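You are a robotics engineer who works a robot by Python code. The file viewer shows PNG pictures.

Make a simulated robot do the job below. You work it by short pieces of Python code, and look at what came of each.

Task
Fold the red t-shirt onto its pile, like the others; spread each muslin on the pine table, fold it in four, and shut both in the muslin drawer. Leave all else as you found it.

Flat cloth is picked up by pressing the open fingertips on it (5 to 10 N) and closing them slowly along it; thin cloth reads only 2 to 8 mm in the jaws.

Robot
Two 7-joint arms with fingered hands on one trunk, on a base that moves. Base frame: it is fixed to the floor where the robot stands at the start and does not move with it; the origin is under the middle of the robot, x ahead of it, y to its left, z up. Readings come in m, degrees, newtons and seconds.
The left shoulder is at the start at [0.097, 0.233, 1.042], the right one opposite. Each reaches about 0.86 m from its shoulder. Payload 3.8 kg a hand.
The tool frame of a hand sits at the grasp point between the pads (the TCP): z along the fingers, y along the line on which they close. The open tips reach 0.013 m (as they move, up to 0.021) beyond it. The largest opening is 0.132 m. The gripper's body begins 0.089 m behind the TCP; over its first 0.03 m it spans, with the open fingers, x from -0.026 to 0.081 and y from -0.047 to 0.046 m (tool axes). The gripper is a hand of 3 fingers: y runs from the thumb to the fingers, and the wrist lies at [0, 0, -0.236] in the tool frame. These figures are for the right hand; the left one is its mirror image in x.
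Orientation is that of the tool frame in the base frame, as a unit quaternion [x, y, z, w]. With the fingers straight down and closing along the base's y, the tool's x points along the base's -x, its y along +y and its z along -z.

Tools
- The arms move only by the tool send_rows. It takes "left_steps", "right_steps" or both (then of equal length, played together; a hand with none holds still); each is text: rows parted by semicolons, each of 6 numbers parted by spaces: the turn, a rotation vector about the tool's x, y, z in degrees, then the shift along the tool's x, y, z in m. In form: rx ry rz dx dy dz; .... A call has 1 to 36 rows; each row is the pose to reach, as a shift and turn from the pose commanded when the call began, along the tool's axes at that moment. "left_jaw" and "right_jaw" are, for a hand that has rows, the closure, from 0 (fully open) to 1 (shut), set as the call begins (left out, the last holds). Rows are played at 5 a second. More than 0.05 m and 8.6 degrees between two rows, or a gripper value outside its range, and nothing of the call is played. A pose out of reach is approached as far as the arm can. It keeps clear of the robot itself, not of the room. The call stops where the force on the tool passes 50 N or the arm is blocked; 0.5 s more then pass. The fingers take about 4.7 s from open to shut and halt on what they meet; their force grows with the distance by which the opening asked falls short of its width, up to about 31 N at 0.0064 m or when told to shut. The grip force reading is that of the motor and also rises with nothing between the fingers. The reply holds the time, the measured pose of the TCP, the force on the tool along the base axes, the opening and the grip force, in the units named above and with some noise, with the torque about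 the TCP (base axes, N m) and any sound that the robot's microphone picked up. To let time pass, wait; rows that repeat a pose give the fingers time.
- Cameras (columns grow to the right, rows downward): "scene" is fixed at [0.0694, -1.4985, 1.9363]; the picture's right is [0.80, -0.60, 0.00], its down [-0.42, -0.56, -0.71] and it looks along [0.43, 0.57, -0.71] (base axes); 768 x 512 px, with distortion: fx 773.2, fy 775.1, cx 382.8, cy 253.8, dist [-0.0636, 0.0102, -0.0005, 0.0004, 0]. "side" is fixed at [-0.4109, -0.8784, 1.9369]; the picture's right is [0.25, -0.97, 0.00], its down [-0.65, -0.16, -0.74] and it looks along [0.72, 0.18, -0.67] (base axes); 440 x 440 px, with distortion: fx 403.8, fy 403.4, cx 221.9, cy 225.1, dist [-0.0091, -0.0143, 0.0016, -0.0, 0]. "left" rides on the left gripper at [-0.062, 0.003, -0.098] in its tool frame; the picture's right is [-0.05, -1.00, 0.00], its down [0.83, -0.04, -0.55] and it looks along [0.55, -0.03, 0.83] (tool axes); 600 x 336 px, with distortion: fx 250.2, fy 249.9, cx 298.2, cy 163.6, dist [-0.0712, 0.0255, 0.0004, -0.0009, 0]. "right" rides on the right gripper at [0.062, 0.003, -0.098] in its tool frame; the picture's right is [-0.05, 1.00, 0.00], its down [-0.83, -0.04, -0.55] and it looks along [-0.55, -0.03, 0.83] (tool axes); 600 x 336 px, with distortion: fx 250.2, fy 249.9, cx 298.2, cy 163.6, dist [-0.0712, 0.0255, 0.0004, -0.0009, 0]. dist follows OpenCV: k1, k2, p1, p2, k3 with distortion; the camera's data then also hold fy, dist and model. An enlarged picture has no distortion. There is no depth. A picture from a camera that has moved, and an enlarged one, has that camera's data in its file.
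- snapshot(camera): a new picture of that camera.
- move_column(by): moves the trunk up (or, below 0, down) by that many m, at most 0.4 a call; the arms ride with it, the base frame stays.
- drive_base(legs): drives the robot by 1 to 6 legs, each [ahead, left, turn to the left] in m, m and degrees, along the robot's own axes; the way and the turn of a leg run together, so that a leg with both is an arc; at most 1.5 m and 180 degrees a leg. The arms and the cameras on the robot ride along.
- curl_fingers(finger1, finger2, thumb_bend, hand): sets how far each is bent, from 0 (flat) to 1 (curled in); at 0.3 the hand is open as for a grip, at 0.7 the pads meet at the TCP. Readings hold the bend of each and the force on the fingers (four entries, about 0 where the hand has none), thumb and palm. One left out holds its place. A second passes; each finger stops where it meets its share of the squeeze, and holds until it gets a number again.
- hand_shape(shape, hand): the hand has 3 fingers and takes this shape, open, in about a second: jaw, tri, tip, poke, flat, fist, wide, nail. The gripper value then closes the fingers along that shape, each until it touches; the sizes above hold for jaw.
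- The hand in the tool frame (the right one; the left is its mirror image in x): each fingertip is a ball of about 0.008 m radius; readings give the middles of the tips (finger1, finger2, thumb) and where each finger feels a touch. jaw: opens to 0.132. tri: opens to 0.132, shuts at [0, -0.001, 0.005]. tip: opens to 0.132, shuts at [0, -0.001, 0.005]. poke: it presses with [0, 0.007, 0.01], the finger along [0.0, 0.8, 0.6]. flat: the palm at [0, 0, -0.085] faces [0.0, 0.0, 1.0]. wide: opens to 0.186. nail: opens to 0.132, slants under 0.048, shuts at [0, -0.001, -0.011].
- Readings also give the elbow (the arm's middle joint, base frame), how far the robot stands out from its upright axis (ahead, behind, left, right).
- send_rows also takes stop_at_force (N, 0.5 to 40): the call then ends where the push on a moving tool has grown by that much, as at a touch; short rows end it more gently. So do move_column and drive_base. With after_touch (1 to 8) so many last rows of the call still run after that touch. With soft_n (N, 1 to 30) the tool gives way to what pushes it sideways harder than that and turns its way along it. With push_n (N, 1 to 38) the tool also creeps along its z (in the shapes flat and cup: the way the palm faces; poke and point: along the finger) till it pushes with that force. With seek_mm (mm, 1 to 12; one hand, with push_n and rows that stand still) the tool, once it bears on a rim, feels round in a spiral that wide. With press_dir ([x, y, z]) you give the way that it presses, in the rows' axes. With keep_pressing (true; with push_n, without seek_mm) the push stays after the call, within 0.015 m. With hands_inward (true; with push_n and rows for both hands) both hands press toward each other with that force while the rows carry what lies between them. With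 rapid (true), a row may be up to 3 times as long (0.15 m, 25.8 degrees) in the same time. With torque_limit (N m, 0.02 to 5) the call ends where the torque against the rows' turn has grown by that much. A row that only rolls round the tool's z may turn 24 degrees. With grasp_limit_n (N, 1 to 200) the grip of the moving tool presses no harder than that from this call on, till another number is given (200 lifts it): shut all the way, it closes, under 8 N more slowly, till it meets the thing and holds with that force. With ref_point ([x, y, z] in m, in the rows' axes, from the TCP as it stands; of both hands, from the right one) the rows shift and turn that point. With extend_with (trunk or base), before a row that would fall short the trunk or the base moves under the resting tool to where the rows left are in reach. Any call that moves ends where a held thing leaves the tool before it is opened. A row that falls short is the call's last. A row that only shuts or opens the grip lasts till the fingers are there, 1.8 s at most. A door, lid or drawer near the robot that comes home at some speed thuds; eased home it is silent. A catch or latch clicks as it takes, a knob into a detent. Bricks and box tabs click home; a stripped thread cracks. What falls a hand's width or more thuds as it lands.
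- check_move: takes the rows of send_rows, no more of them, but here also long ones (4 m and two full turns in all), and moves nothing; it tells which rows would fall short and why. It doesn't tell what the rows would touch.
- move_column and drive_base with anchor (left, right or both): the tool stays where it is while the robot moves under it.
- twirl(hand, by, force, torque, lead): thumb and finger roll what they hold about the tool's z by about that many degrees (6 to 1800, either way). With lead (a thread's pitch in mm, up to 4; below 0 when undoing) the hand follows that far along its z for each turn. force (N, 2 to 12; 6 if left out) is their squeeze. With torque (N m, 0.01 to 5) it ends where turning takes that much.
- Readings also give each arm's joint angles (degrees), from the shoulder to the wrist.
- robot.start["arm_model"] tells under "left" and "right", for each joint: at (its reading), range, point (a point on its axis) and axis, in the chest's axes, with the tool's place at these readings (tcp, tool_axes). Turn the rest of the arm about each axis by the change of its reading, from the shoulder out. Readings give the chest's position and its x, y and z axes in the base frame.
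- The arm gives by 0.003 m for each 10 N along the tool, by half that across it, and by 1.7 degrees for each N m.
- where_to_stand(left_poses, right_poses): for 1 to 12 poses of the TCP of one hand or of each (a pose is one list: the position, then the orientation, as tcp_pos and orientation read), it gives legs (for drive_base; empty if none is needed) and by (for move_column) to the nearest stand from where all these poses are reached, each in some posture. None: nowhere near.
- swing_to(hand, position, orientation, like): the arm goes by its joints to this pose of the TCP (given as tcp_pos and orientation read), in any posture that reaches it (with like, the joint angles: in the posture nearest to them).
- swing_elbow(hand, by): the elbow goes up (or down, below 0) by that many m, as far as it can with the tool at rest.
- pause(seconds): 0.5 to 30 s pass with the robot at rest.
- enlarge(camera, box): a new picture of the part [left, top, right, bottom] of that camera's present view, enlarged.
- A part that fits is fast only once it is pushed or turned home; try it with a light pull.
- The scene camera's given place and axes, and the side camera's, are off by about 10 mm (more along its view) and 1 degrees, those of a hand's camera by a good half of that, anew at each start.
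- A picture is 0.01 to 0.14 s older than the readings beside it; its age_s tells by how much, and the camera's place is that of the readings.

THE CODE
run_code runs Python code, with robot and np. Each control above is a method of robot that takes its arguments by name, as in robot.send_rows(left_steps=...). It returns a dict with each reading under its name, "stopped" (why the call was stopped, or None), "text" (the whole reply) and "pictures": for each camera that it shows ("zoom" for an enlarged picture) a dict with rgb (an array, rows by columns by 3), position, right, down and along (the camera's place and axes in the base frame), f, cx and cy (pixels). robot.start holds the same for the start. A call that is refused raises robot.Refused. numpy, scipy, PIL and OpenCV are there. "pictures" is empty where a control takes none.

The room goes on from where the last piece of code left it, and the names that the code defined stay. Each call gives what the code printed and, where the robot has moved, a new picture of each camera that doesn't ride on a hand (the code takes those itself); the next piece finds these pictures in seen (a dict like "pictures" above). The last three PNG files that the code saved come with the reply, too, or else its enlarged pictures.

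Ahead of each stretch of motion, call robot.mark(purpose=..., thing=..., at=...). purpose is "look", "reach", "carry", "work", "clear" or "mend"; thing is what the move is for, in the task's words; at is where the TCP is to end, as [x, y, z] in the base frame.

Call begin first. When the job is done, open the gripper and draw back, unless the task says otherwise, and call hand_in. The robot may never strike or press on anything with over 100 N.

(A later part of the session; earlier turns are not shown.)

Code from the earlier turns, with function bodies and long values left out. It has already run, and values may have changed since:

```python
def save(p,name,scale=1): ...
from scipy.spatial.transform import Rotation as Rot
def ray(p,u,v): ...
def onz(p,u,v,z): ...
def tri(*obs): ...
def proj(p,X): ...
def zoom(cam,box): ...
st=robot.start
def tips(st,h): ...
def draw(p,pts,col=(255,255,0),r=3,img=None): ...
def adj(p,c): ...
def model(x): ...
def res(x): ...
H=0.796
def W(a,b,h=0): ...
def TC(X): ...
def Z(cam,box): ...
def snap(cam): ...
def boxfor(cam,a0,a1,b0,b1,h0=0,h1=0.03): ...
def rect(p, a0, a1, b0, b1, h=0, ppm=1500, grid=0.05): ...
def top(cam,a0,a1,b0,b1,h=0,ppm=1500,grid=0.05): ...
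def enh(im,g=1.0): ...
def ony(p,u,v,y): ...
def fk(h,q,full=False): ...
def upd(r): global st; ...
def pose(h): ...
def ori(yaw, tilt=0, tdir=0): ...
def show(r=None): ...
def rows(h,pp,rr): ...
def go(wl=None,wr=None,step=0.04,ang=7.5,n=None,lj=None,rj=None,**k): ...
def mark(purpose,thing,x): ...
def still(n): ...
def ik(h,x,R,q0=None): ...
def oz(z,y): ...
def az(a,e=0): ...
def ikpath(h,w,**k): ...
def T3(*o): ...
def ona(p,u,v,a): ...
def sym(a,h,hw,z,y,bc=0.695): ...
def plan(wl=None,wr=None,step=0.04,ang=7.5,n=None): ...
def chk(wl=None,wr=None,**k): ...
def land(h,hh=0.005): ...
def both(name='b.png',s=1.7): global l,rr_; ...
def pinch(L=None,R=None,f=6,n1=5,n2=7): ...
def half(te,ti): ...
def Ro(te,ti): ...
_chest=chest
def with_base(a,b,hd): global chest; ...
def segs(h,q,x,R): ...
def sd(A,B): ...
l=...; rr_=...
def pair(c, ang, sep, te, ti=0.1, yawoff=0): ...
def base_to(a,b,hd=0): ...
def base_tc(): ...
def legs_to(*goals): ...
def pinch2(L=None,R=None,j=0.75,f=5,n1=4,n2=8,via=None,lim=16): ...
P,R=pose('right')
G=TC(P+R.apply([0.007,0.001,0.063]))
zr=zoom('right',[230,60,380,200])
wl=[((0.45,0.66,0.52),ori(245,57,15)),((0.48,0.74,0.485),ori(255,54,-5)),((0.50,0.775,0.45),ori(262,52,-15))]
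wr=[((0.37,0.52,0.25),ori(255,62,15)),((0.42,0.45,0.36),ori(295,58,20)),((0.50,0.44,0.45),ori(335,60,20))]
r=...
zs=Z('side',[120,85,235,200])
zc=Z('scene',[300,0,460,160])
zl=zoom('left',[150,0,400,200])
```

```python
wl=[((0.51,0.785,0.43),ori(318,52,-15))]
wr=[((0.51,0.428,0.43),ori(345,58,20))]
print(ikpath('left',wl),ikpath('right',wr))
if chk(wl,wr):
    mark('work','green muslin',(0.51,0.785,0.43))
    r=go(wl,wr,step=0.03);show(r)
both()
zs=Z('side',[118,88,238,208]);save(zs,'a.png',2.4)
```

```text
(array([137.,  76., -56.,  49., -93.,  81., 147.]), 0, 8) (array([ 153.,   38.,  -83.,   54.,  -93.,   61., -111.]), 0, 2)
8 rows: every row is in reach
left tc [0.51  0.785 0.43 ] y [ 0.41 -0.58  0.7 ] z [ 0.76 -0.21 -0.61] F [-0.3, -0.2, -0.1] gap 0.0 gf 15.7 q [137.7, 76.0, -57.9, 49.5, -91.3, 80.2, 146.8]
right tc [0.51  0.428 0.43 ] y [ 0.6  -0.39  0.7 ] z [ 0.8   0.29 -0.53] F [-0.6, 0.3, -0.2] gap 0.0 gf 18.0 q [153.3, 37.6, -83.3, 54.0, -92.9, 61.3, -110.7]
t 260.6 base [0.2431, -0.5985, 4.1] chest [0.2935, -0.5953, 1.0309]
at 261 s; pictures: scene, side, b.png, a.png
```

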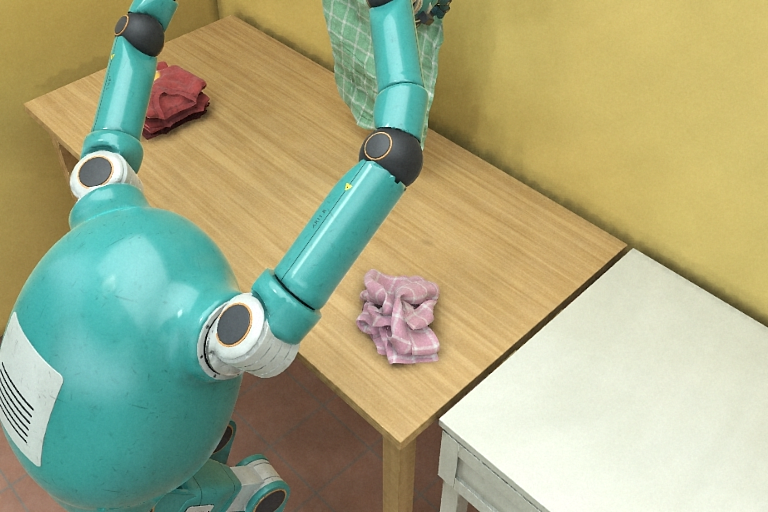

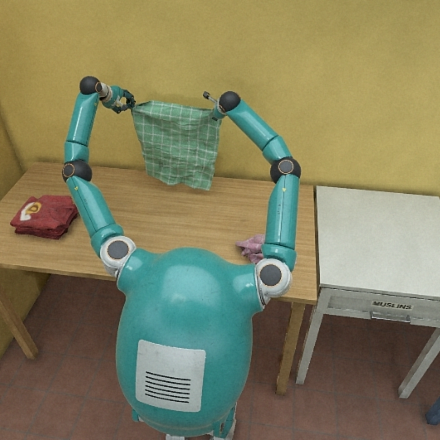

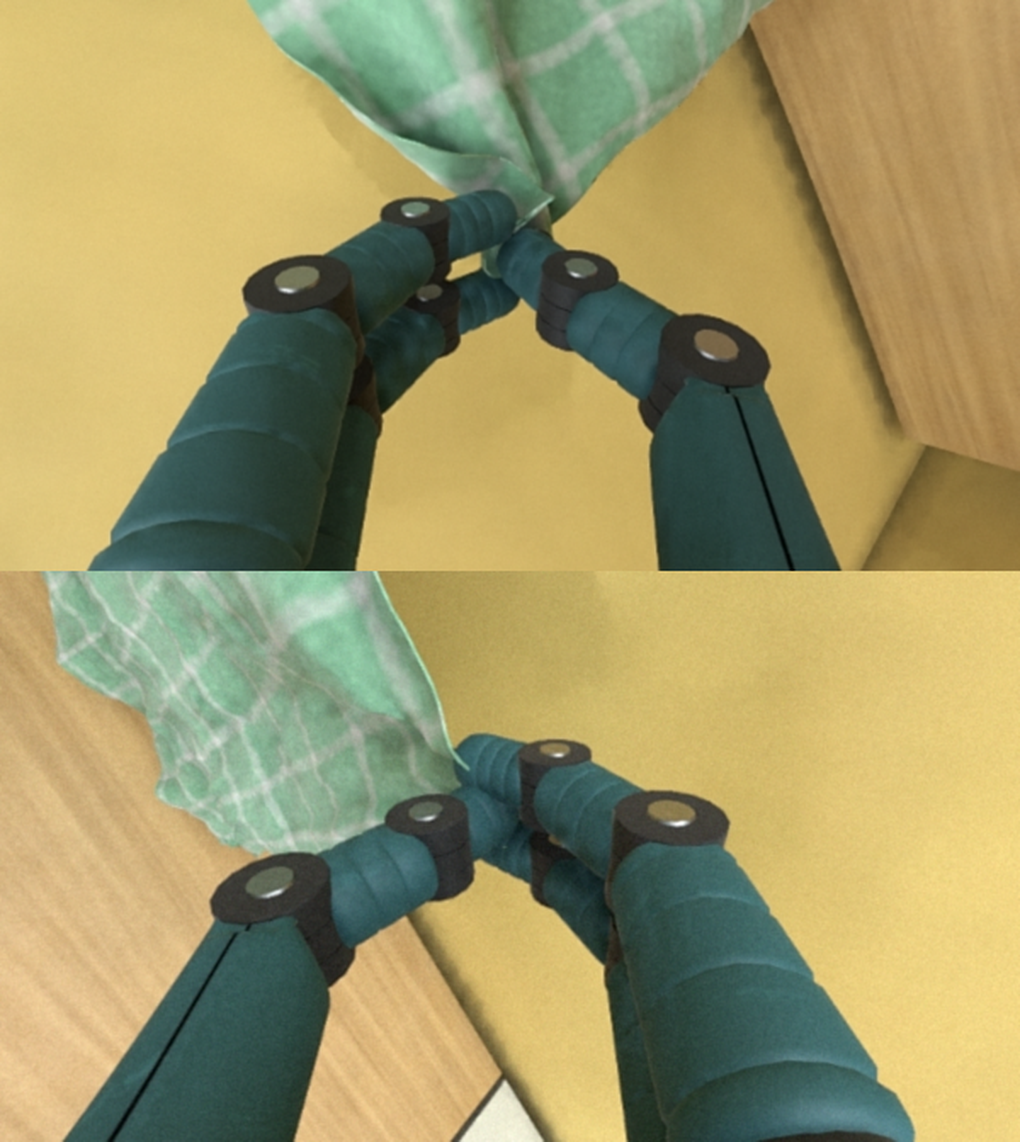

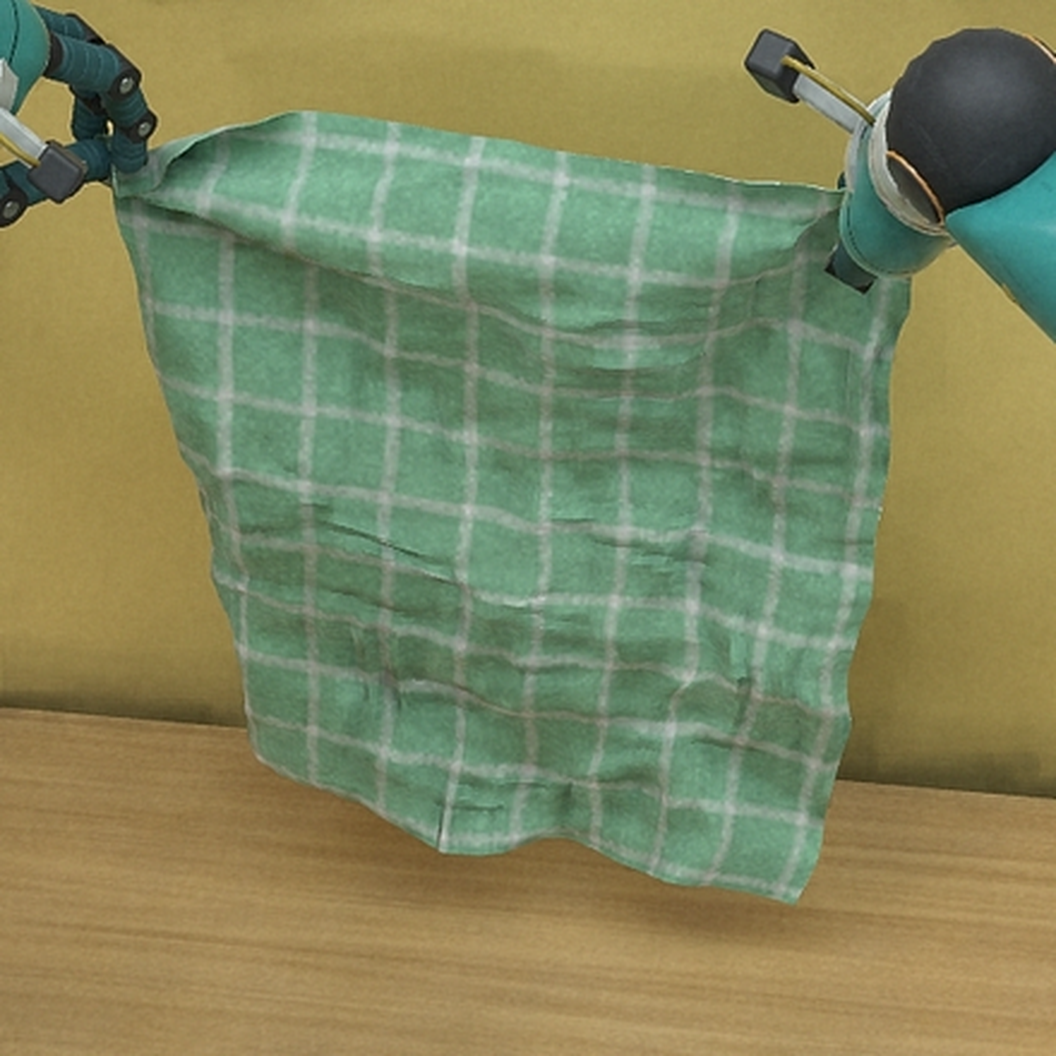

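```python
bl,br=0.787,0.428
wl=[((0.475,bl,0.365),ori(315,48,-18)),((0.36,bl,0.25),ori(300,40,-30)),((0.24,bl,0.13),ori(285,32,-55)),((0.16,bl,0.05),ori(272,28,-75)),((0.13,bl,0.028),ori(270,28,-80))]
wr=[((0.475,br,0.365),ori(348,52,20)),((0.36,br,0.25),ori(350,38,25)),((0.24,br,0.13),ori(352,25,35)),((0.16,br,0.05),ori(355,17,45)),((0.13,br,0.028),ori(355,14,50))]
for i in range(1,6):print(ikpath('left',wl[:i]),ikpath('right',wr[:i]))
print(chk(wl,wr))
```

```text
(array([127.,  87., -57.,  68., -85.,  78., 151.]), 0, 2) (array([ 152.,   43.,  -86.,   70.,  -94.,   63., -103.]), 0, 2)
(array([114., 110., -63.,  97., -65.,  68., 140.]), 0, 6) (array([149.,  51., -87.,  98., -90.,  68., -88.]), 0, 6)
(array([109., 125., -79., 113., -50.,  63., 114.]), 0, 11) (array([145.,  51., -90., 119., -89.,  65., -73.]), 0, 11)
(array([106., 130., -90., 121., -49.,  61.,  96.]), 0, 13) (array([139.,  46., -92., 129., -93.,  63., -63.]), 0, 13)
(array([105., 133., -94., 124., -49.,  59.,  91.]), 0, 14) (array([138.,  43., -93., 131., -94.,  63., -58.]), 0, 14)
14 rows: every row is in reach
True
at 262 s; pictures: scene, side
```

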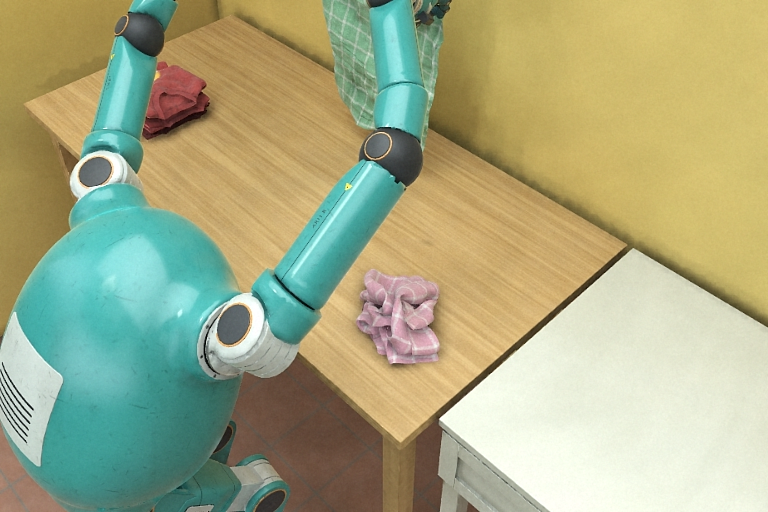

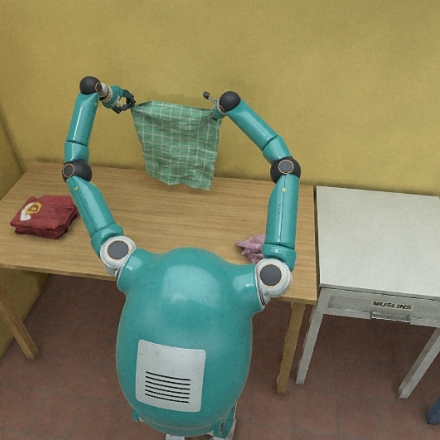

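```python
mark('work','green muslin',(0.13,br,0.028))
r=go(wl[:3],wr[:3],step=0.025);show(r)
both()
zs=Z('side',[115,140,245,270]);save(zs,'a.png',2.2)
```

```text
left tc [0.24  0.787 0.13 ] y [ 0.18 -0.85  0.5 ] z [ 0.3  -0.44 -0.85] F [0.0, 0.2, 0.2] gap 0.0 gf 16.4 q [103.9, 125.9, -74.6, 113.1, -47.7, 61.8, 113.4]
right tc [0.24  0.428 0.13 ] y [ 0.93 -0.18  0.31] z [ 0.34  0.24 -0.91] F [-0.2, 0.4, 0.1] gap 0.0 gf 18.0 q [145.1, 51.4, -90.1, 118.8, -88.4, 65.0, -72.6]
t 265.6 base [0.2431, -0.5985, 4.1] chest [0.2934, -0.5953, 1.0305]
at 266 s; pictures: scene, side, b.png, a.png
```

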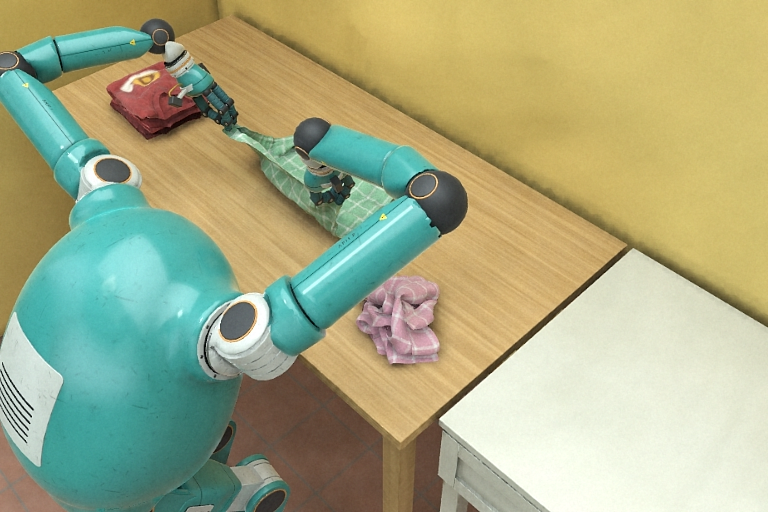

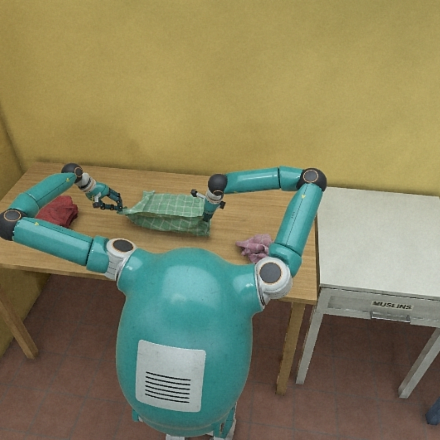

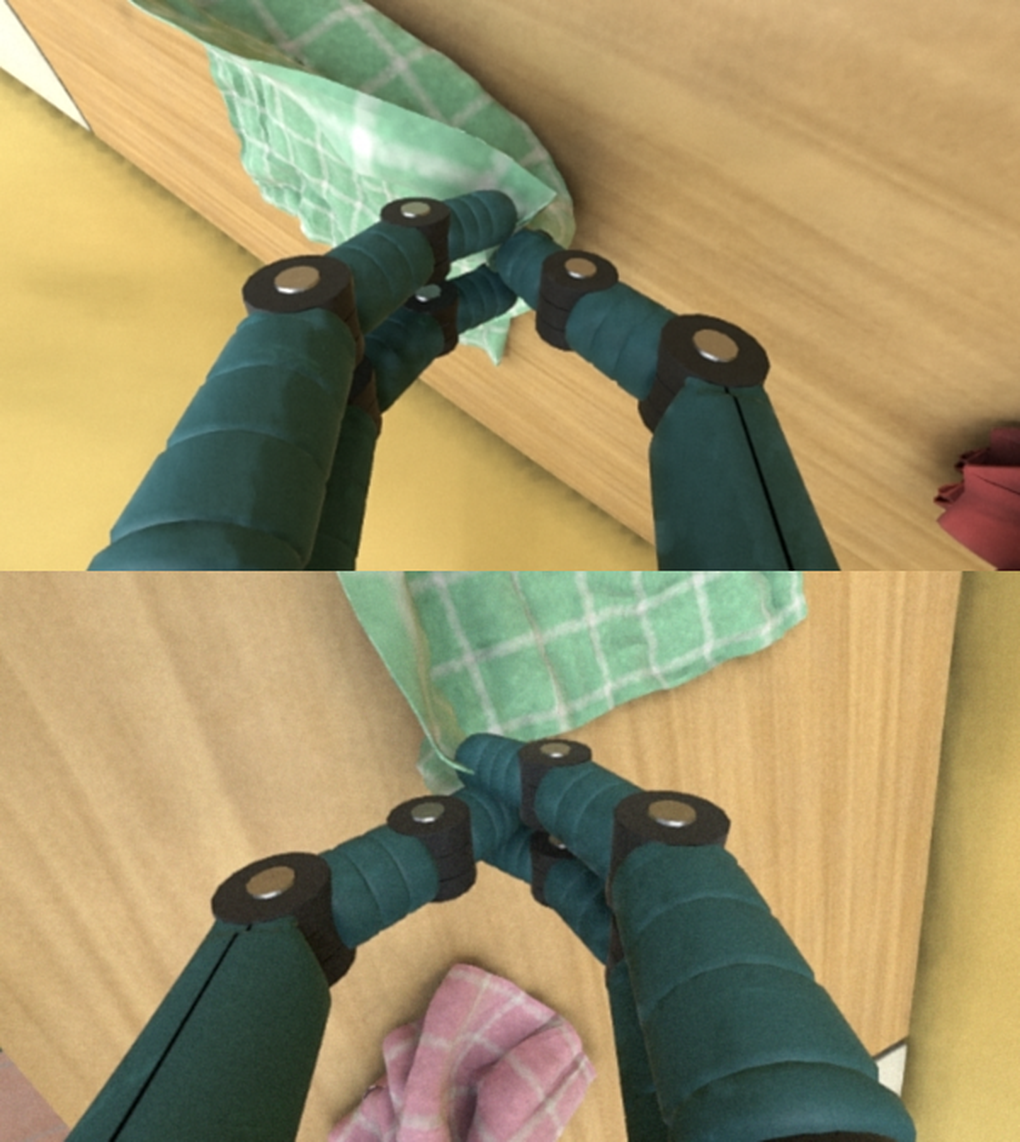

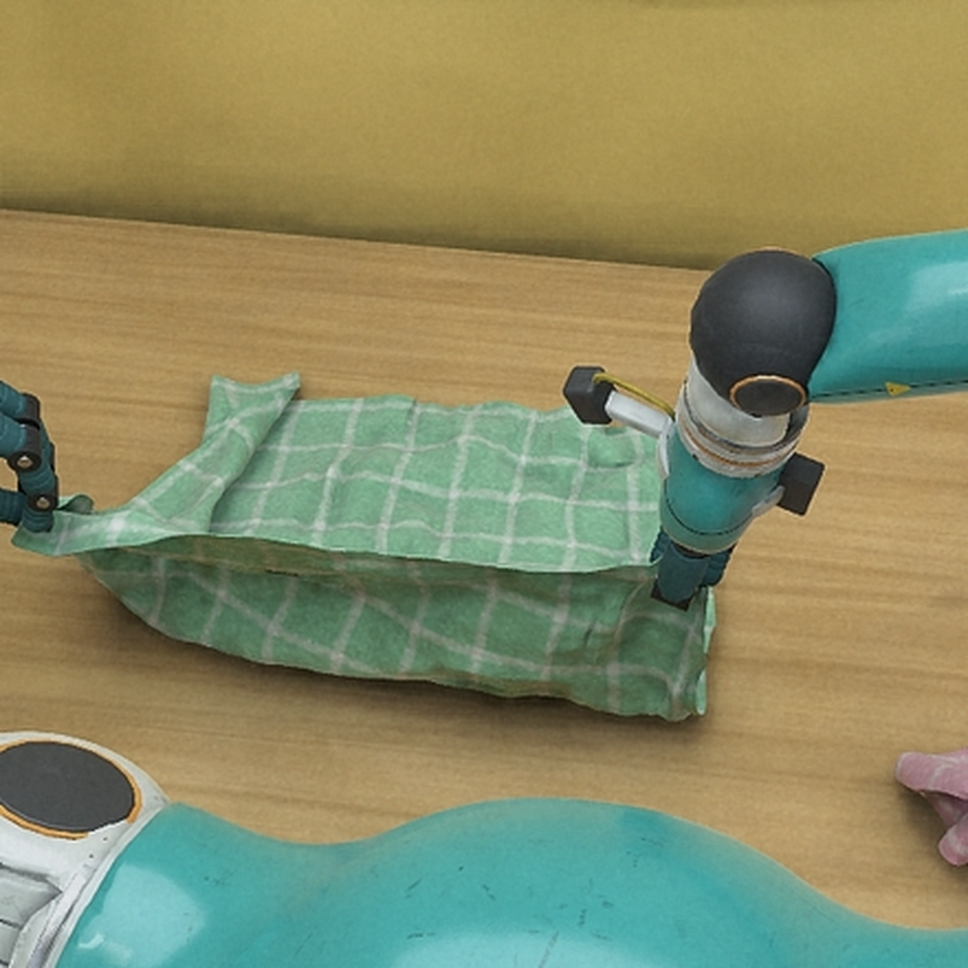

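```python
r=go(wl[3:],wr[3:],step=0.025);show(r)
both()
zs=Z('side',[115,140,245,270]);save(zs,'a.png',2.2)
t1=top('scene',0.05,0.62,0.33,0.90,0.005,1200);t2=top('side',0.05,0.62,0.33,0.90,0.005,1200)
save(np.hstack([t1,t2]),'c.png')
```

```text
left tc [0.13  0.788 0.027] y [-0.03 -0.89  0.46] z [ 0.08 -0.46 -0.89] F [0.0, 0.0, 0.3] gap 0.0 gf 16.1 q [99.4, 132.9, -90.3, 124.1, -47.8, 57.9, 89.1]
right tc [0.13  0.428 0.028] y [ 0.98 -0.1   0.14] z [ 0.16  0.19 -0.97] F [0.0, 0.4, 0.0] gap 0.0 gf 17.7 q [139.0, 43.4, -93.9, 131.2, -93.6, 62.4, -57.8]
t 267.7 base [0.2431, -0.5985, 4.1] chest [0.2934, -0.5954, 1.0301]
at 268 s; pictures: scene, side, b.png, a.png, c.png
```

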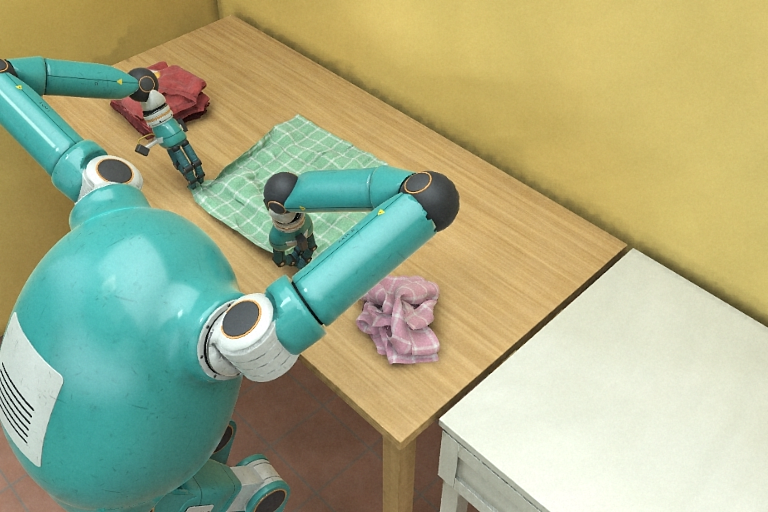

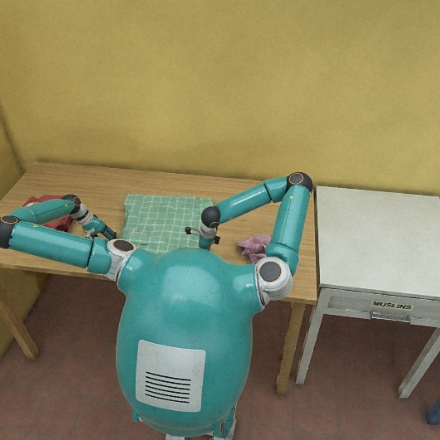

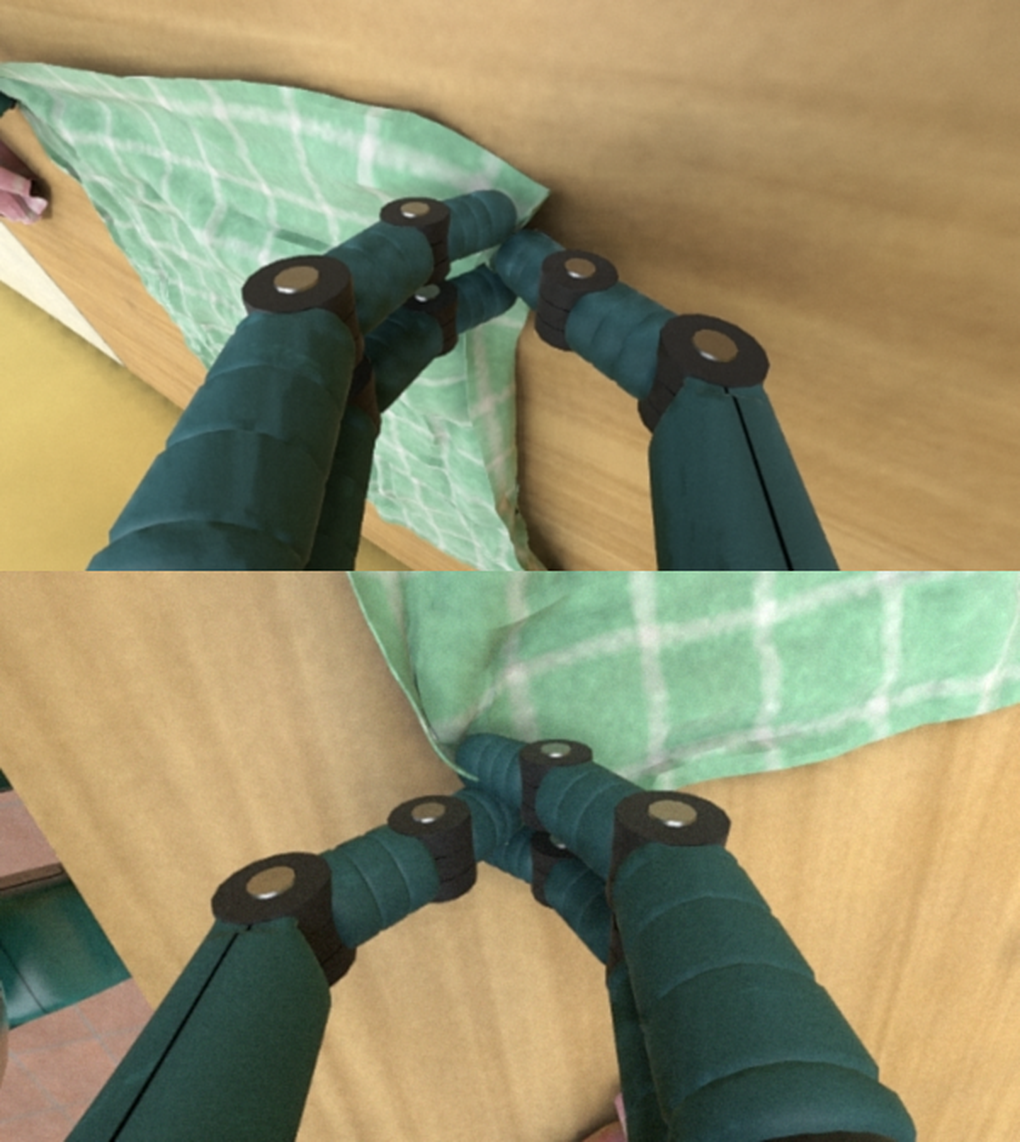

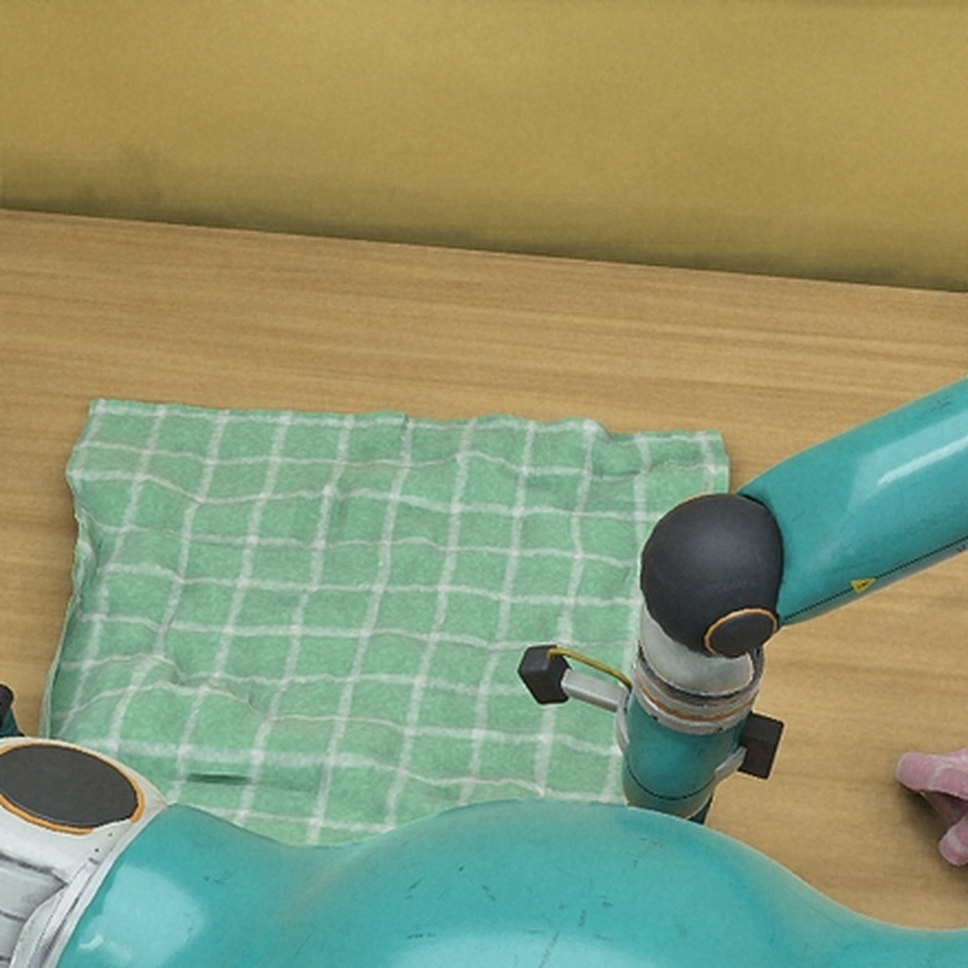

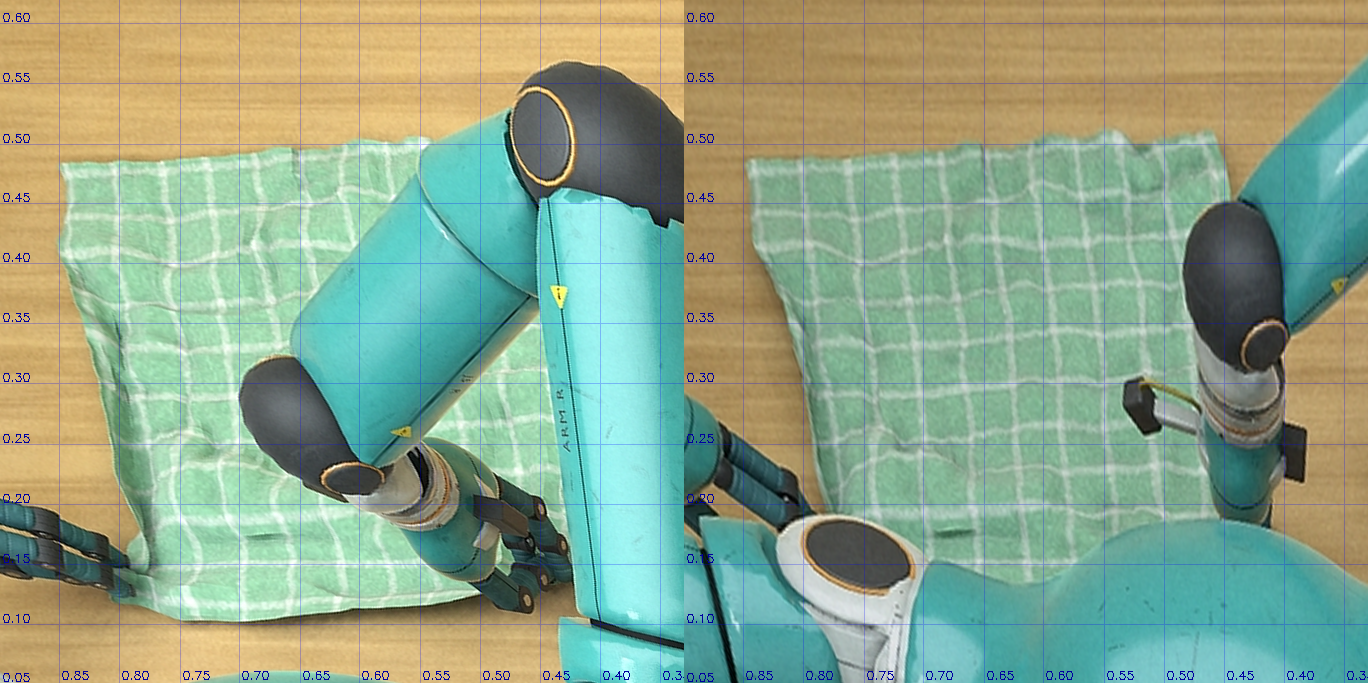

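```python
with_base(-0.205,0.58,0)
qL=[125,30,-80,50,-85,90,40];qR=[125,40,-80,50,-85,90,-100]
for n,h,x,R,q in [('f1L','left',(0.48,0.823,0.016),ori(183),qL),('f1R','right',(0.50,0.483,0.016),ori(363),qR),('f1Lend','left',(0.115,0.79,0.03),ori(183,15,200),qL),('f1Rend','right',(0.125,0.45,0.03),ori(363,15,160),qR),
 ('f2L','left',(0.135,0.44,0.02),ori(93),qL),('f2R','right',(0.29,0.45,0.02),ori(273),qR),('f2Le','left',(0.125,0.80,0.03),ori(93,20,90),qL),('f2Re','right',(0.28,0.81,0.03),ori(273,20,90),qR),
 ('pre','left',(0.46,0.82,0.09),ori(183),qL),('pre','right',(0.475,0.485,0.09),ori(363),qR)]:
    print(n,ik(h,x,R,q))
chest=_chest
```

```text
f1L (array([116.,  50., -80.,  49., -84.,  88.,  28.]), 0.0)
f1R (array([ 122.,   22.,  -80.,   18.,  -85.,   90., -161.]), 0.2)
f1Lend (array([118.,  90., -84., 137., -67.,  79.,  73.]), 0.0)
f1Rend (array([115.,  73., -76., 133., -69.,  80., -98.]), 0.0)
f2L (array([126.,  18., -77., 100., -86.,  87.,  22.]), 0.0)
f2R (array([120.,  64., -83., 109., -83.,  83., -22.]), 0.0)
f2Le (array([ 167.,   57., -137.,  141.,  -73.,   62.,    2.]), 4.4)
f2Re (array([124.,  15., -76.,  69., -85.,  70., -13.]), 0.0)
pre (array([123.,  55., -79.,  56., -82.,  95.,  32.]), 0.0)
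pre (array([ 127.,   34.,  -79.,   39.,  -83.,   96., -149.]), 0.0)
at 268 s; pictures: none, as the robot has not moved
```

```python
mark('clear','green muslin',(0.13,0.43,0.08))
r=go([((0.13,0.788,0.026),None),((0.128,0.795,0.045),None)],[((0.13,0.428,0.026),None),((0.128,0.426,0.045),None)],n=[3,2],lj=0.75,rj=0.75) if False else None
print(base_tc())
```

```text
(array([-0.22 ,  0.404]), np.float64(-2.2))
at 268 s; pictures: none, as the robot has not moved
```

```python
def pre(w,goal):
    (a0,b0),h0=base_tc();a1,b1,h1=goal;Rz=Rot.from_euler('z',h0-h1,degrees=True);x,R=w
    return (np.array([a0,b0,0])+Rz.apply(np.array(x)-[a1,b1,0]),Rz*R)
def release(hs=('left','right'),j=0.75,n=4):
    return upd(robot.send_rows(**{h+'_steps':still(n) for h in hs},**{h+'_jaw':j for h in hs}))
goal=(-0.205,0.61,4)
wl=[((0.128,0.795,0.06),None),((0.2,0.76,0.11),ori(235,15,-80)),pre(((0.46,0.82,0.09),ori(183)),goal)]
wr=[((0.128,0.426,0.06),None),((0.2,0.40,0.13),ori(356,8,40)),pre(((0.475,0.485,0.11),ori(363,4,0)),goal)]
print(wl[-1][0],wr[-1][0])
if chk(wl,wr):
    mark('clear','green muslin',(0.128,0.426,0.06))
    release()
    mark('reach','green muslin',(0.475,0.485,0.11))
    r=go(wl,wr);show(r)
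    r=upd(robot.drive_base(legs=legs_to(goal)));show(r);print(base_tc())
both()
t1=top('scene',0.05,0.62,0.33,0.90,0.005,1200);t2=top('side',0.05,0.62,0.33,0.90,0.005,1200)
save(np.hstack([t1,t2]),'c.png')
```

```text
[0.4638 0.541  0.09  ] [0.4425 0.2063 0.11  ]
16 rows: every row is in reach
left tc [0.464 0.543 0.09 ] y [-1.    0.05  0.01] z [-0.01  0.   -1.  ] F [0.3, 0.2, 0.1] gap 0.0334 gf 0.1 q [122.9, 43.0, -73.8, 46.9, -86.7, 97.8, 30.7]
right tc [0.442 0.206 0.109] y [ 1.   -0.06  0.07] z [ 0.07 -0.01 -1.  ] F [-0.1, -0.2, 0.0] gap 0.0339 gf 0.1 q [131.9, 50.9, -92.3, 59.5, -73.6, 87.7, -142.7]
t 273.4 base [0.243, -0.5984, 4.1] chest [0.2929, -0.5949, 1.0308]
left tc [0.461 0.816 0.09 ] y [-1.   -0.05  0.  ] z [-0.   -0.01 -1.  ] F [0.1, 0.0, -0.1] gap 0.0334 gf 0.1 q [122.8, 43.2, -73.7, 47.3, -86.6, 97.5, 30.8]
right tc [0.473 0.48  0.109] y [1.   0.04 0.07] z [ 0.07  0.   -1.  ] F [-0.2, -0.2, -0.2] gap 0.0339 gf 0.1 q [132.0, 50.9, -92.3, 59.7, -73.7, 87.6, -142.5]
t 276.0 base [0.2344, -0.3959, 9.8] chest [0.2839, -0.3848, 1.0309]
(array([-0.206,  0.606]), np.float64(3.5))
at 276 s; pictures: scene, side, b.png, c.png
```

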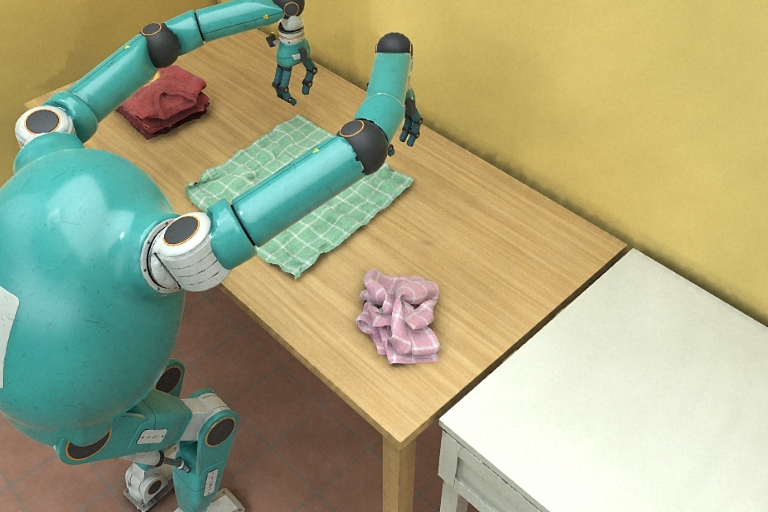

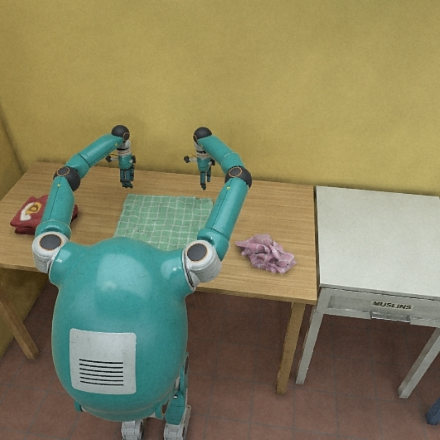

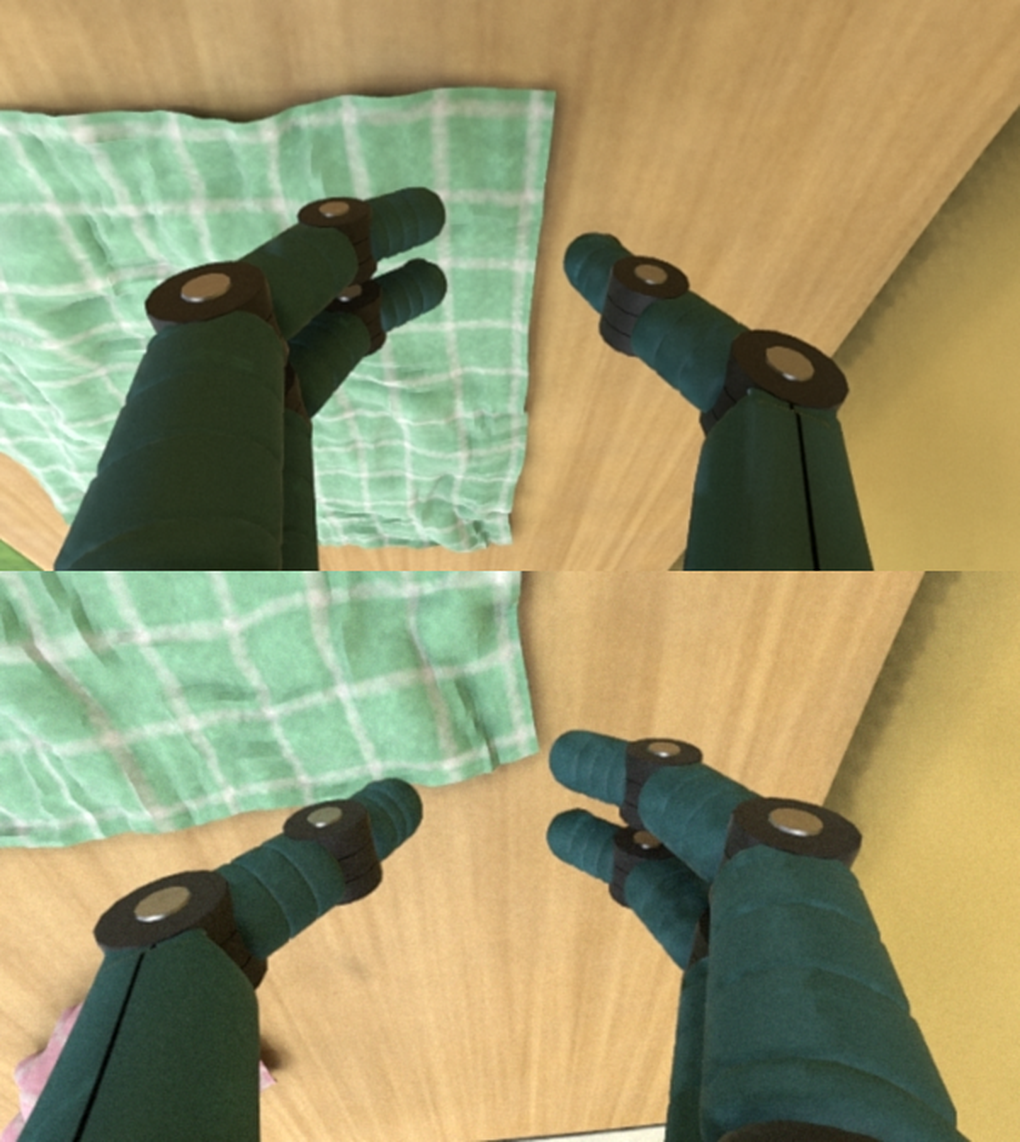

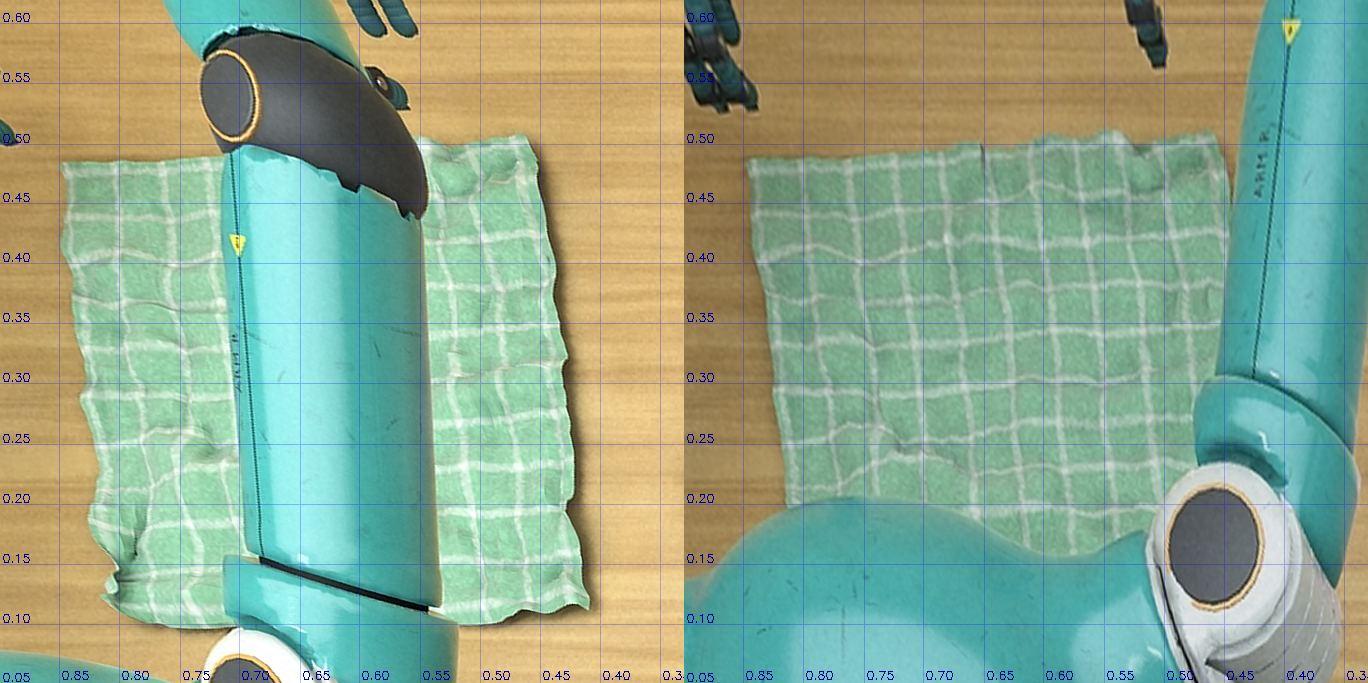

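```python
for u,v in [(556,91),(548,170),(538,260)]:print('L',TC(onz(l,u/1.7,v/1.7,H+0.006)).round(3))
for u,v in [(540,180),(528,110),(518,55),(520,5)]:print('R',TC(onz(rr_,u/1.7,v/1.7,H+0.006)).round(3))
zc=Z('scene',[270,100,330,150]);zs=Z('side',[112,180,142,210]);save(zc,'a.png');save(zs,'c.png')
save(np.hstack([rect(l,0.40,0.54,0.75,0.89,0.006,3500,0.02),rect(rr_,0.40,0.54,0.42,0.56,0.006,3500,0.02)]),'b.png')
```

```text
L [0.477 0.85  0.006]
L [0.478 0.817 0.006]
L [0.481 0.77  0.006]
R [0.496 0.465 0.006]
R [0.49  0.498 0.006]
R [0.485 0.522 0.006]
R [0.486 0.54  0.006]
at 276 s; pictures: a.png, c.png, b.png
```

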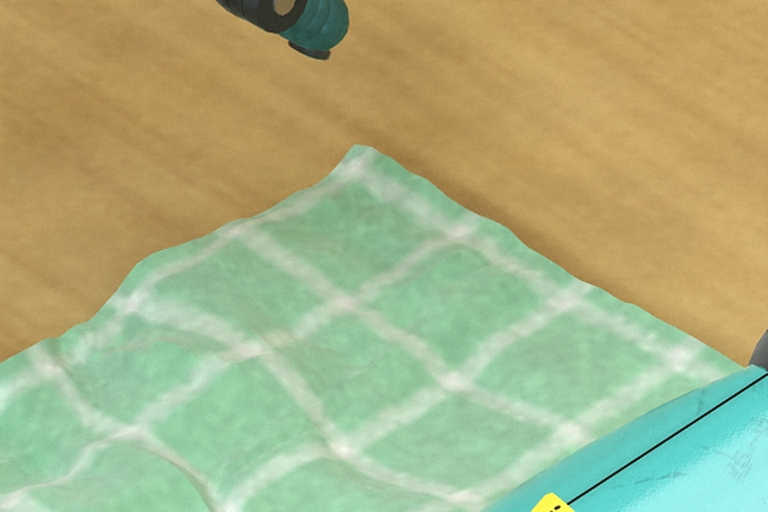

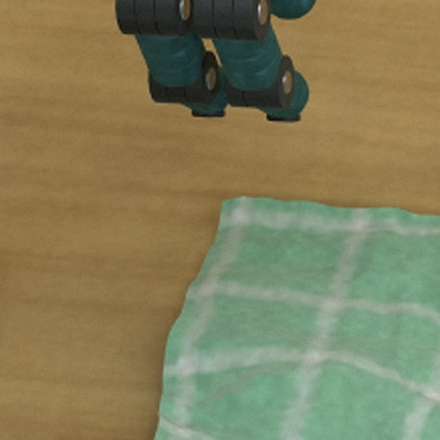

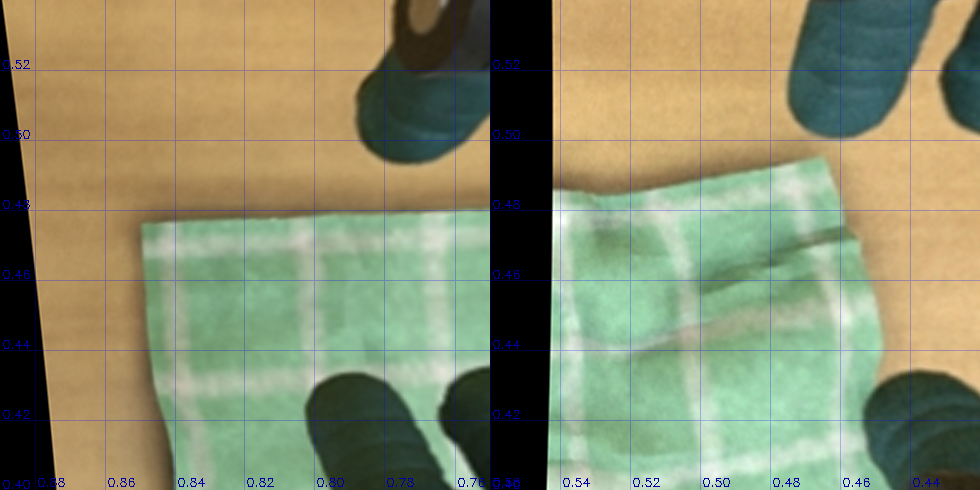

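```python
L=[((0.476,0.824,0.05),ori(183)),((0.477,0.824,0.021),ori(183))];R_=[((0.491,0.487,0.055),ori(365)),((0.492,0.487,0.021),ori(365))]
if chk(L,R_):
    mark('reach','green muslin',(0.492,0.487,0.016))
    pinch2(L,R_,lim=18)
both()
```

```text
3 rows: every row is in reach
pressed [(array([0.476, 0.824, 0.016]), [-0.2, 0.5, 4.4]), (array([0.491, 0.488, 0.015]), [-0.4, 0.0, 1.9])]
left tc [0.477 0.825 0.015] y [-1.   -0.05 -0.  ] z [ 0.   -0.01 -1.  ] F [0.2, 0.3, 3.3] gap 0.0 gf 18.3 q [116.9, 39.4, -75.0, 41.3, -88.6, 90.5, 26.6]
right tc [0.492 0.488 0.016] y [1.   0.09 0.  ] z [ 0. -0. -1.] F [-0.6, -0.2, 4.4] gap 0.0 gf 18.4 q [122.8, 41.7, -92.2, 45.8, -74.4, 84.2, -151.9]
t 282.7 base [0.2344, -0.3955, 9.8] chest [0.2831, -0.3839, 1.0308]
[[-0.0123, 0.0038, 0.0043], [0.0114, 0.0, 0.0051], [-0.0001, 0.0003, 0.0024]] [0.1, 0.0, 0.1, 0.1, 0.0, 0.0]
[[0.0124, 0.0042, 0.0059], [-0.0125, -0.003, 0.0042], [-0.0002, -0.0036, 0.0022]] [0.0, 0.1, 0.0, 0.0, 0.0, 0.0]
at 283 s; pictures: scene, side, b.png
```

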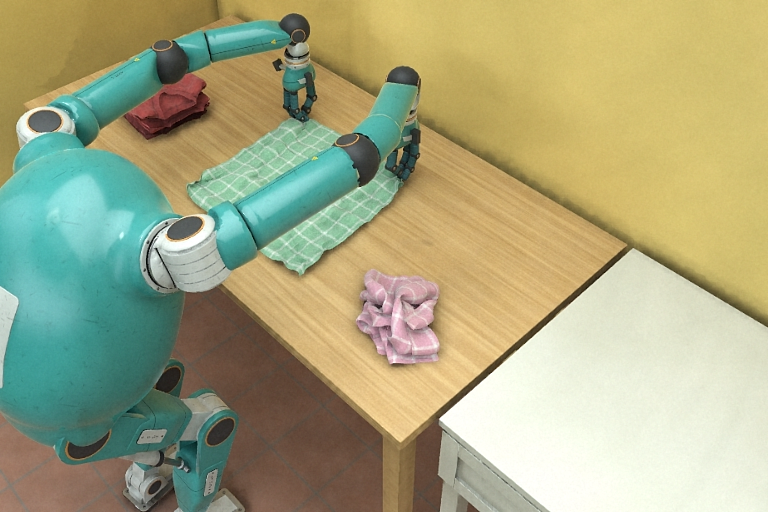

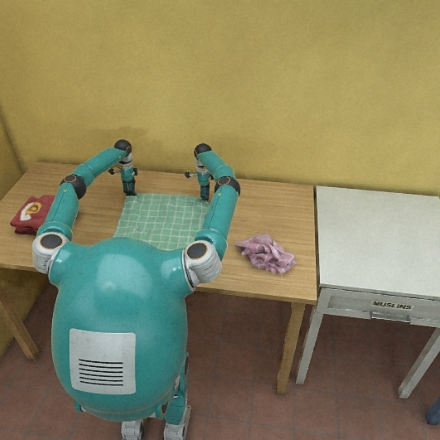

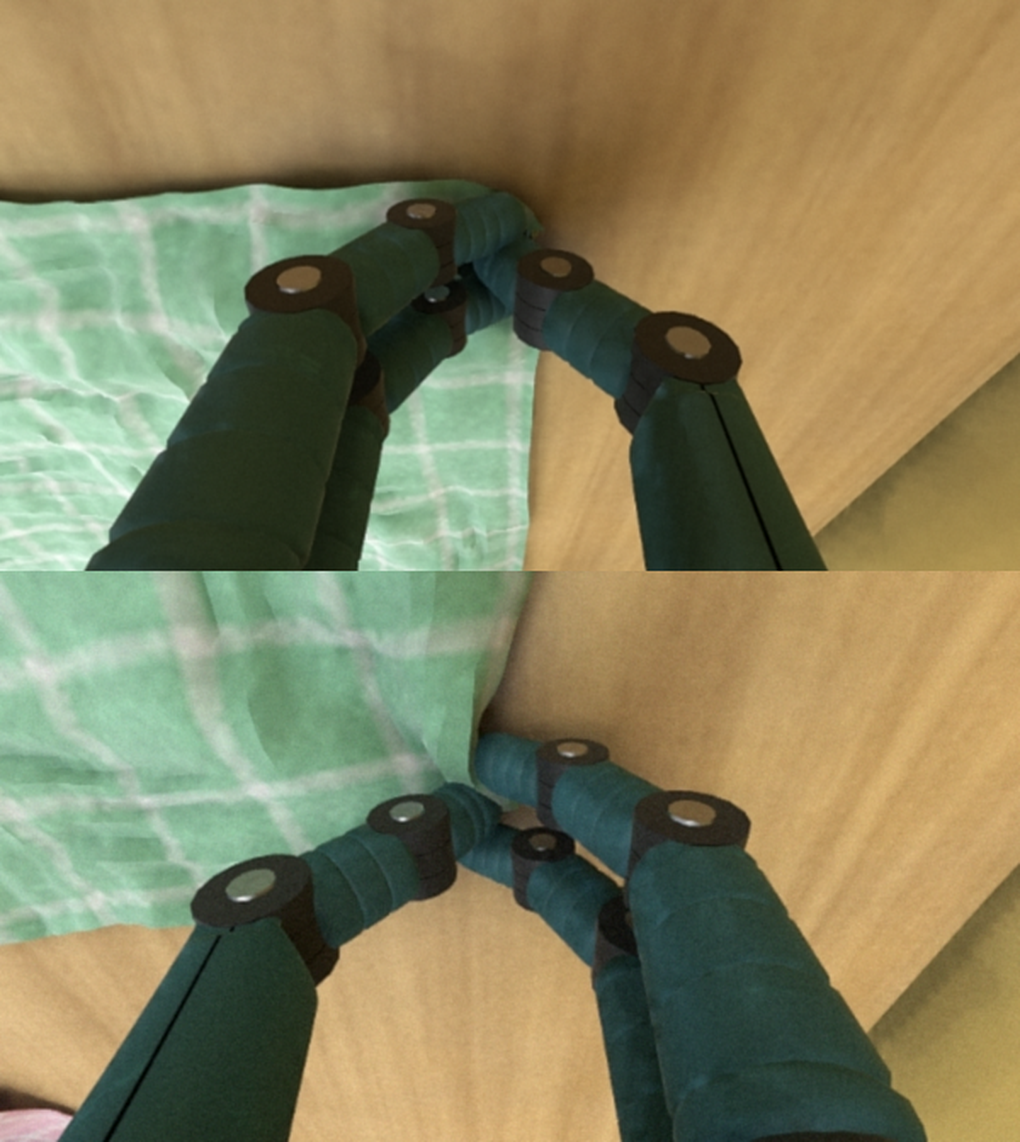

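```python
zl=zoom('left',[230,80,370,210]);zr=zoom('right',[220,60,360,190])
save(np.vstack([enh(zl['rgb']) if False else zl['rgb'],zr['rgb']]),'a.png',1.7)
zc=Z('scene',[270,90,330,140]);zc2=Z('scene',[365,150,435,210]);save(np.vstack([zc['rgb'],zc2['rgb']]),'c.png')
zs=Z('side',[112,175,142,205]);zs2=Z('side',[188,180,218,210]);save(np.hstack([zs['rgb'],zs2['rgb']]),'b.png',1.3)
```

```text
at 283 s; pictures: a.png, c.png, b.png
```

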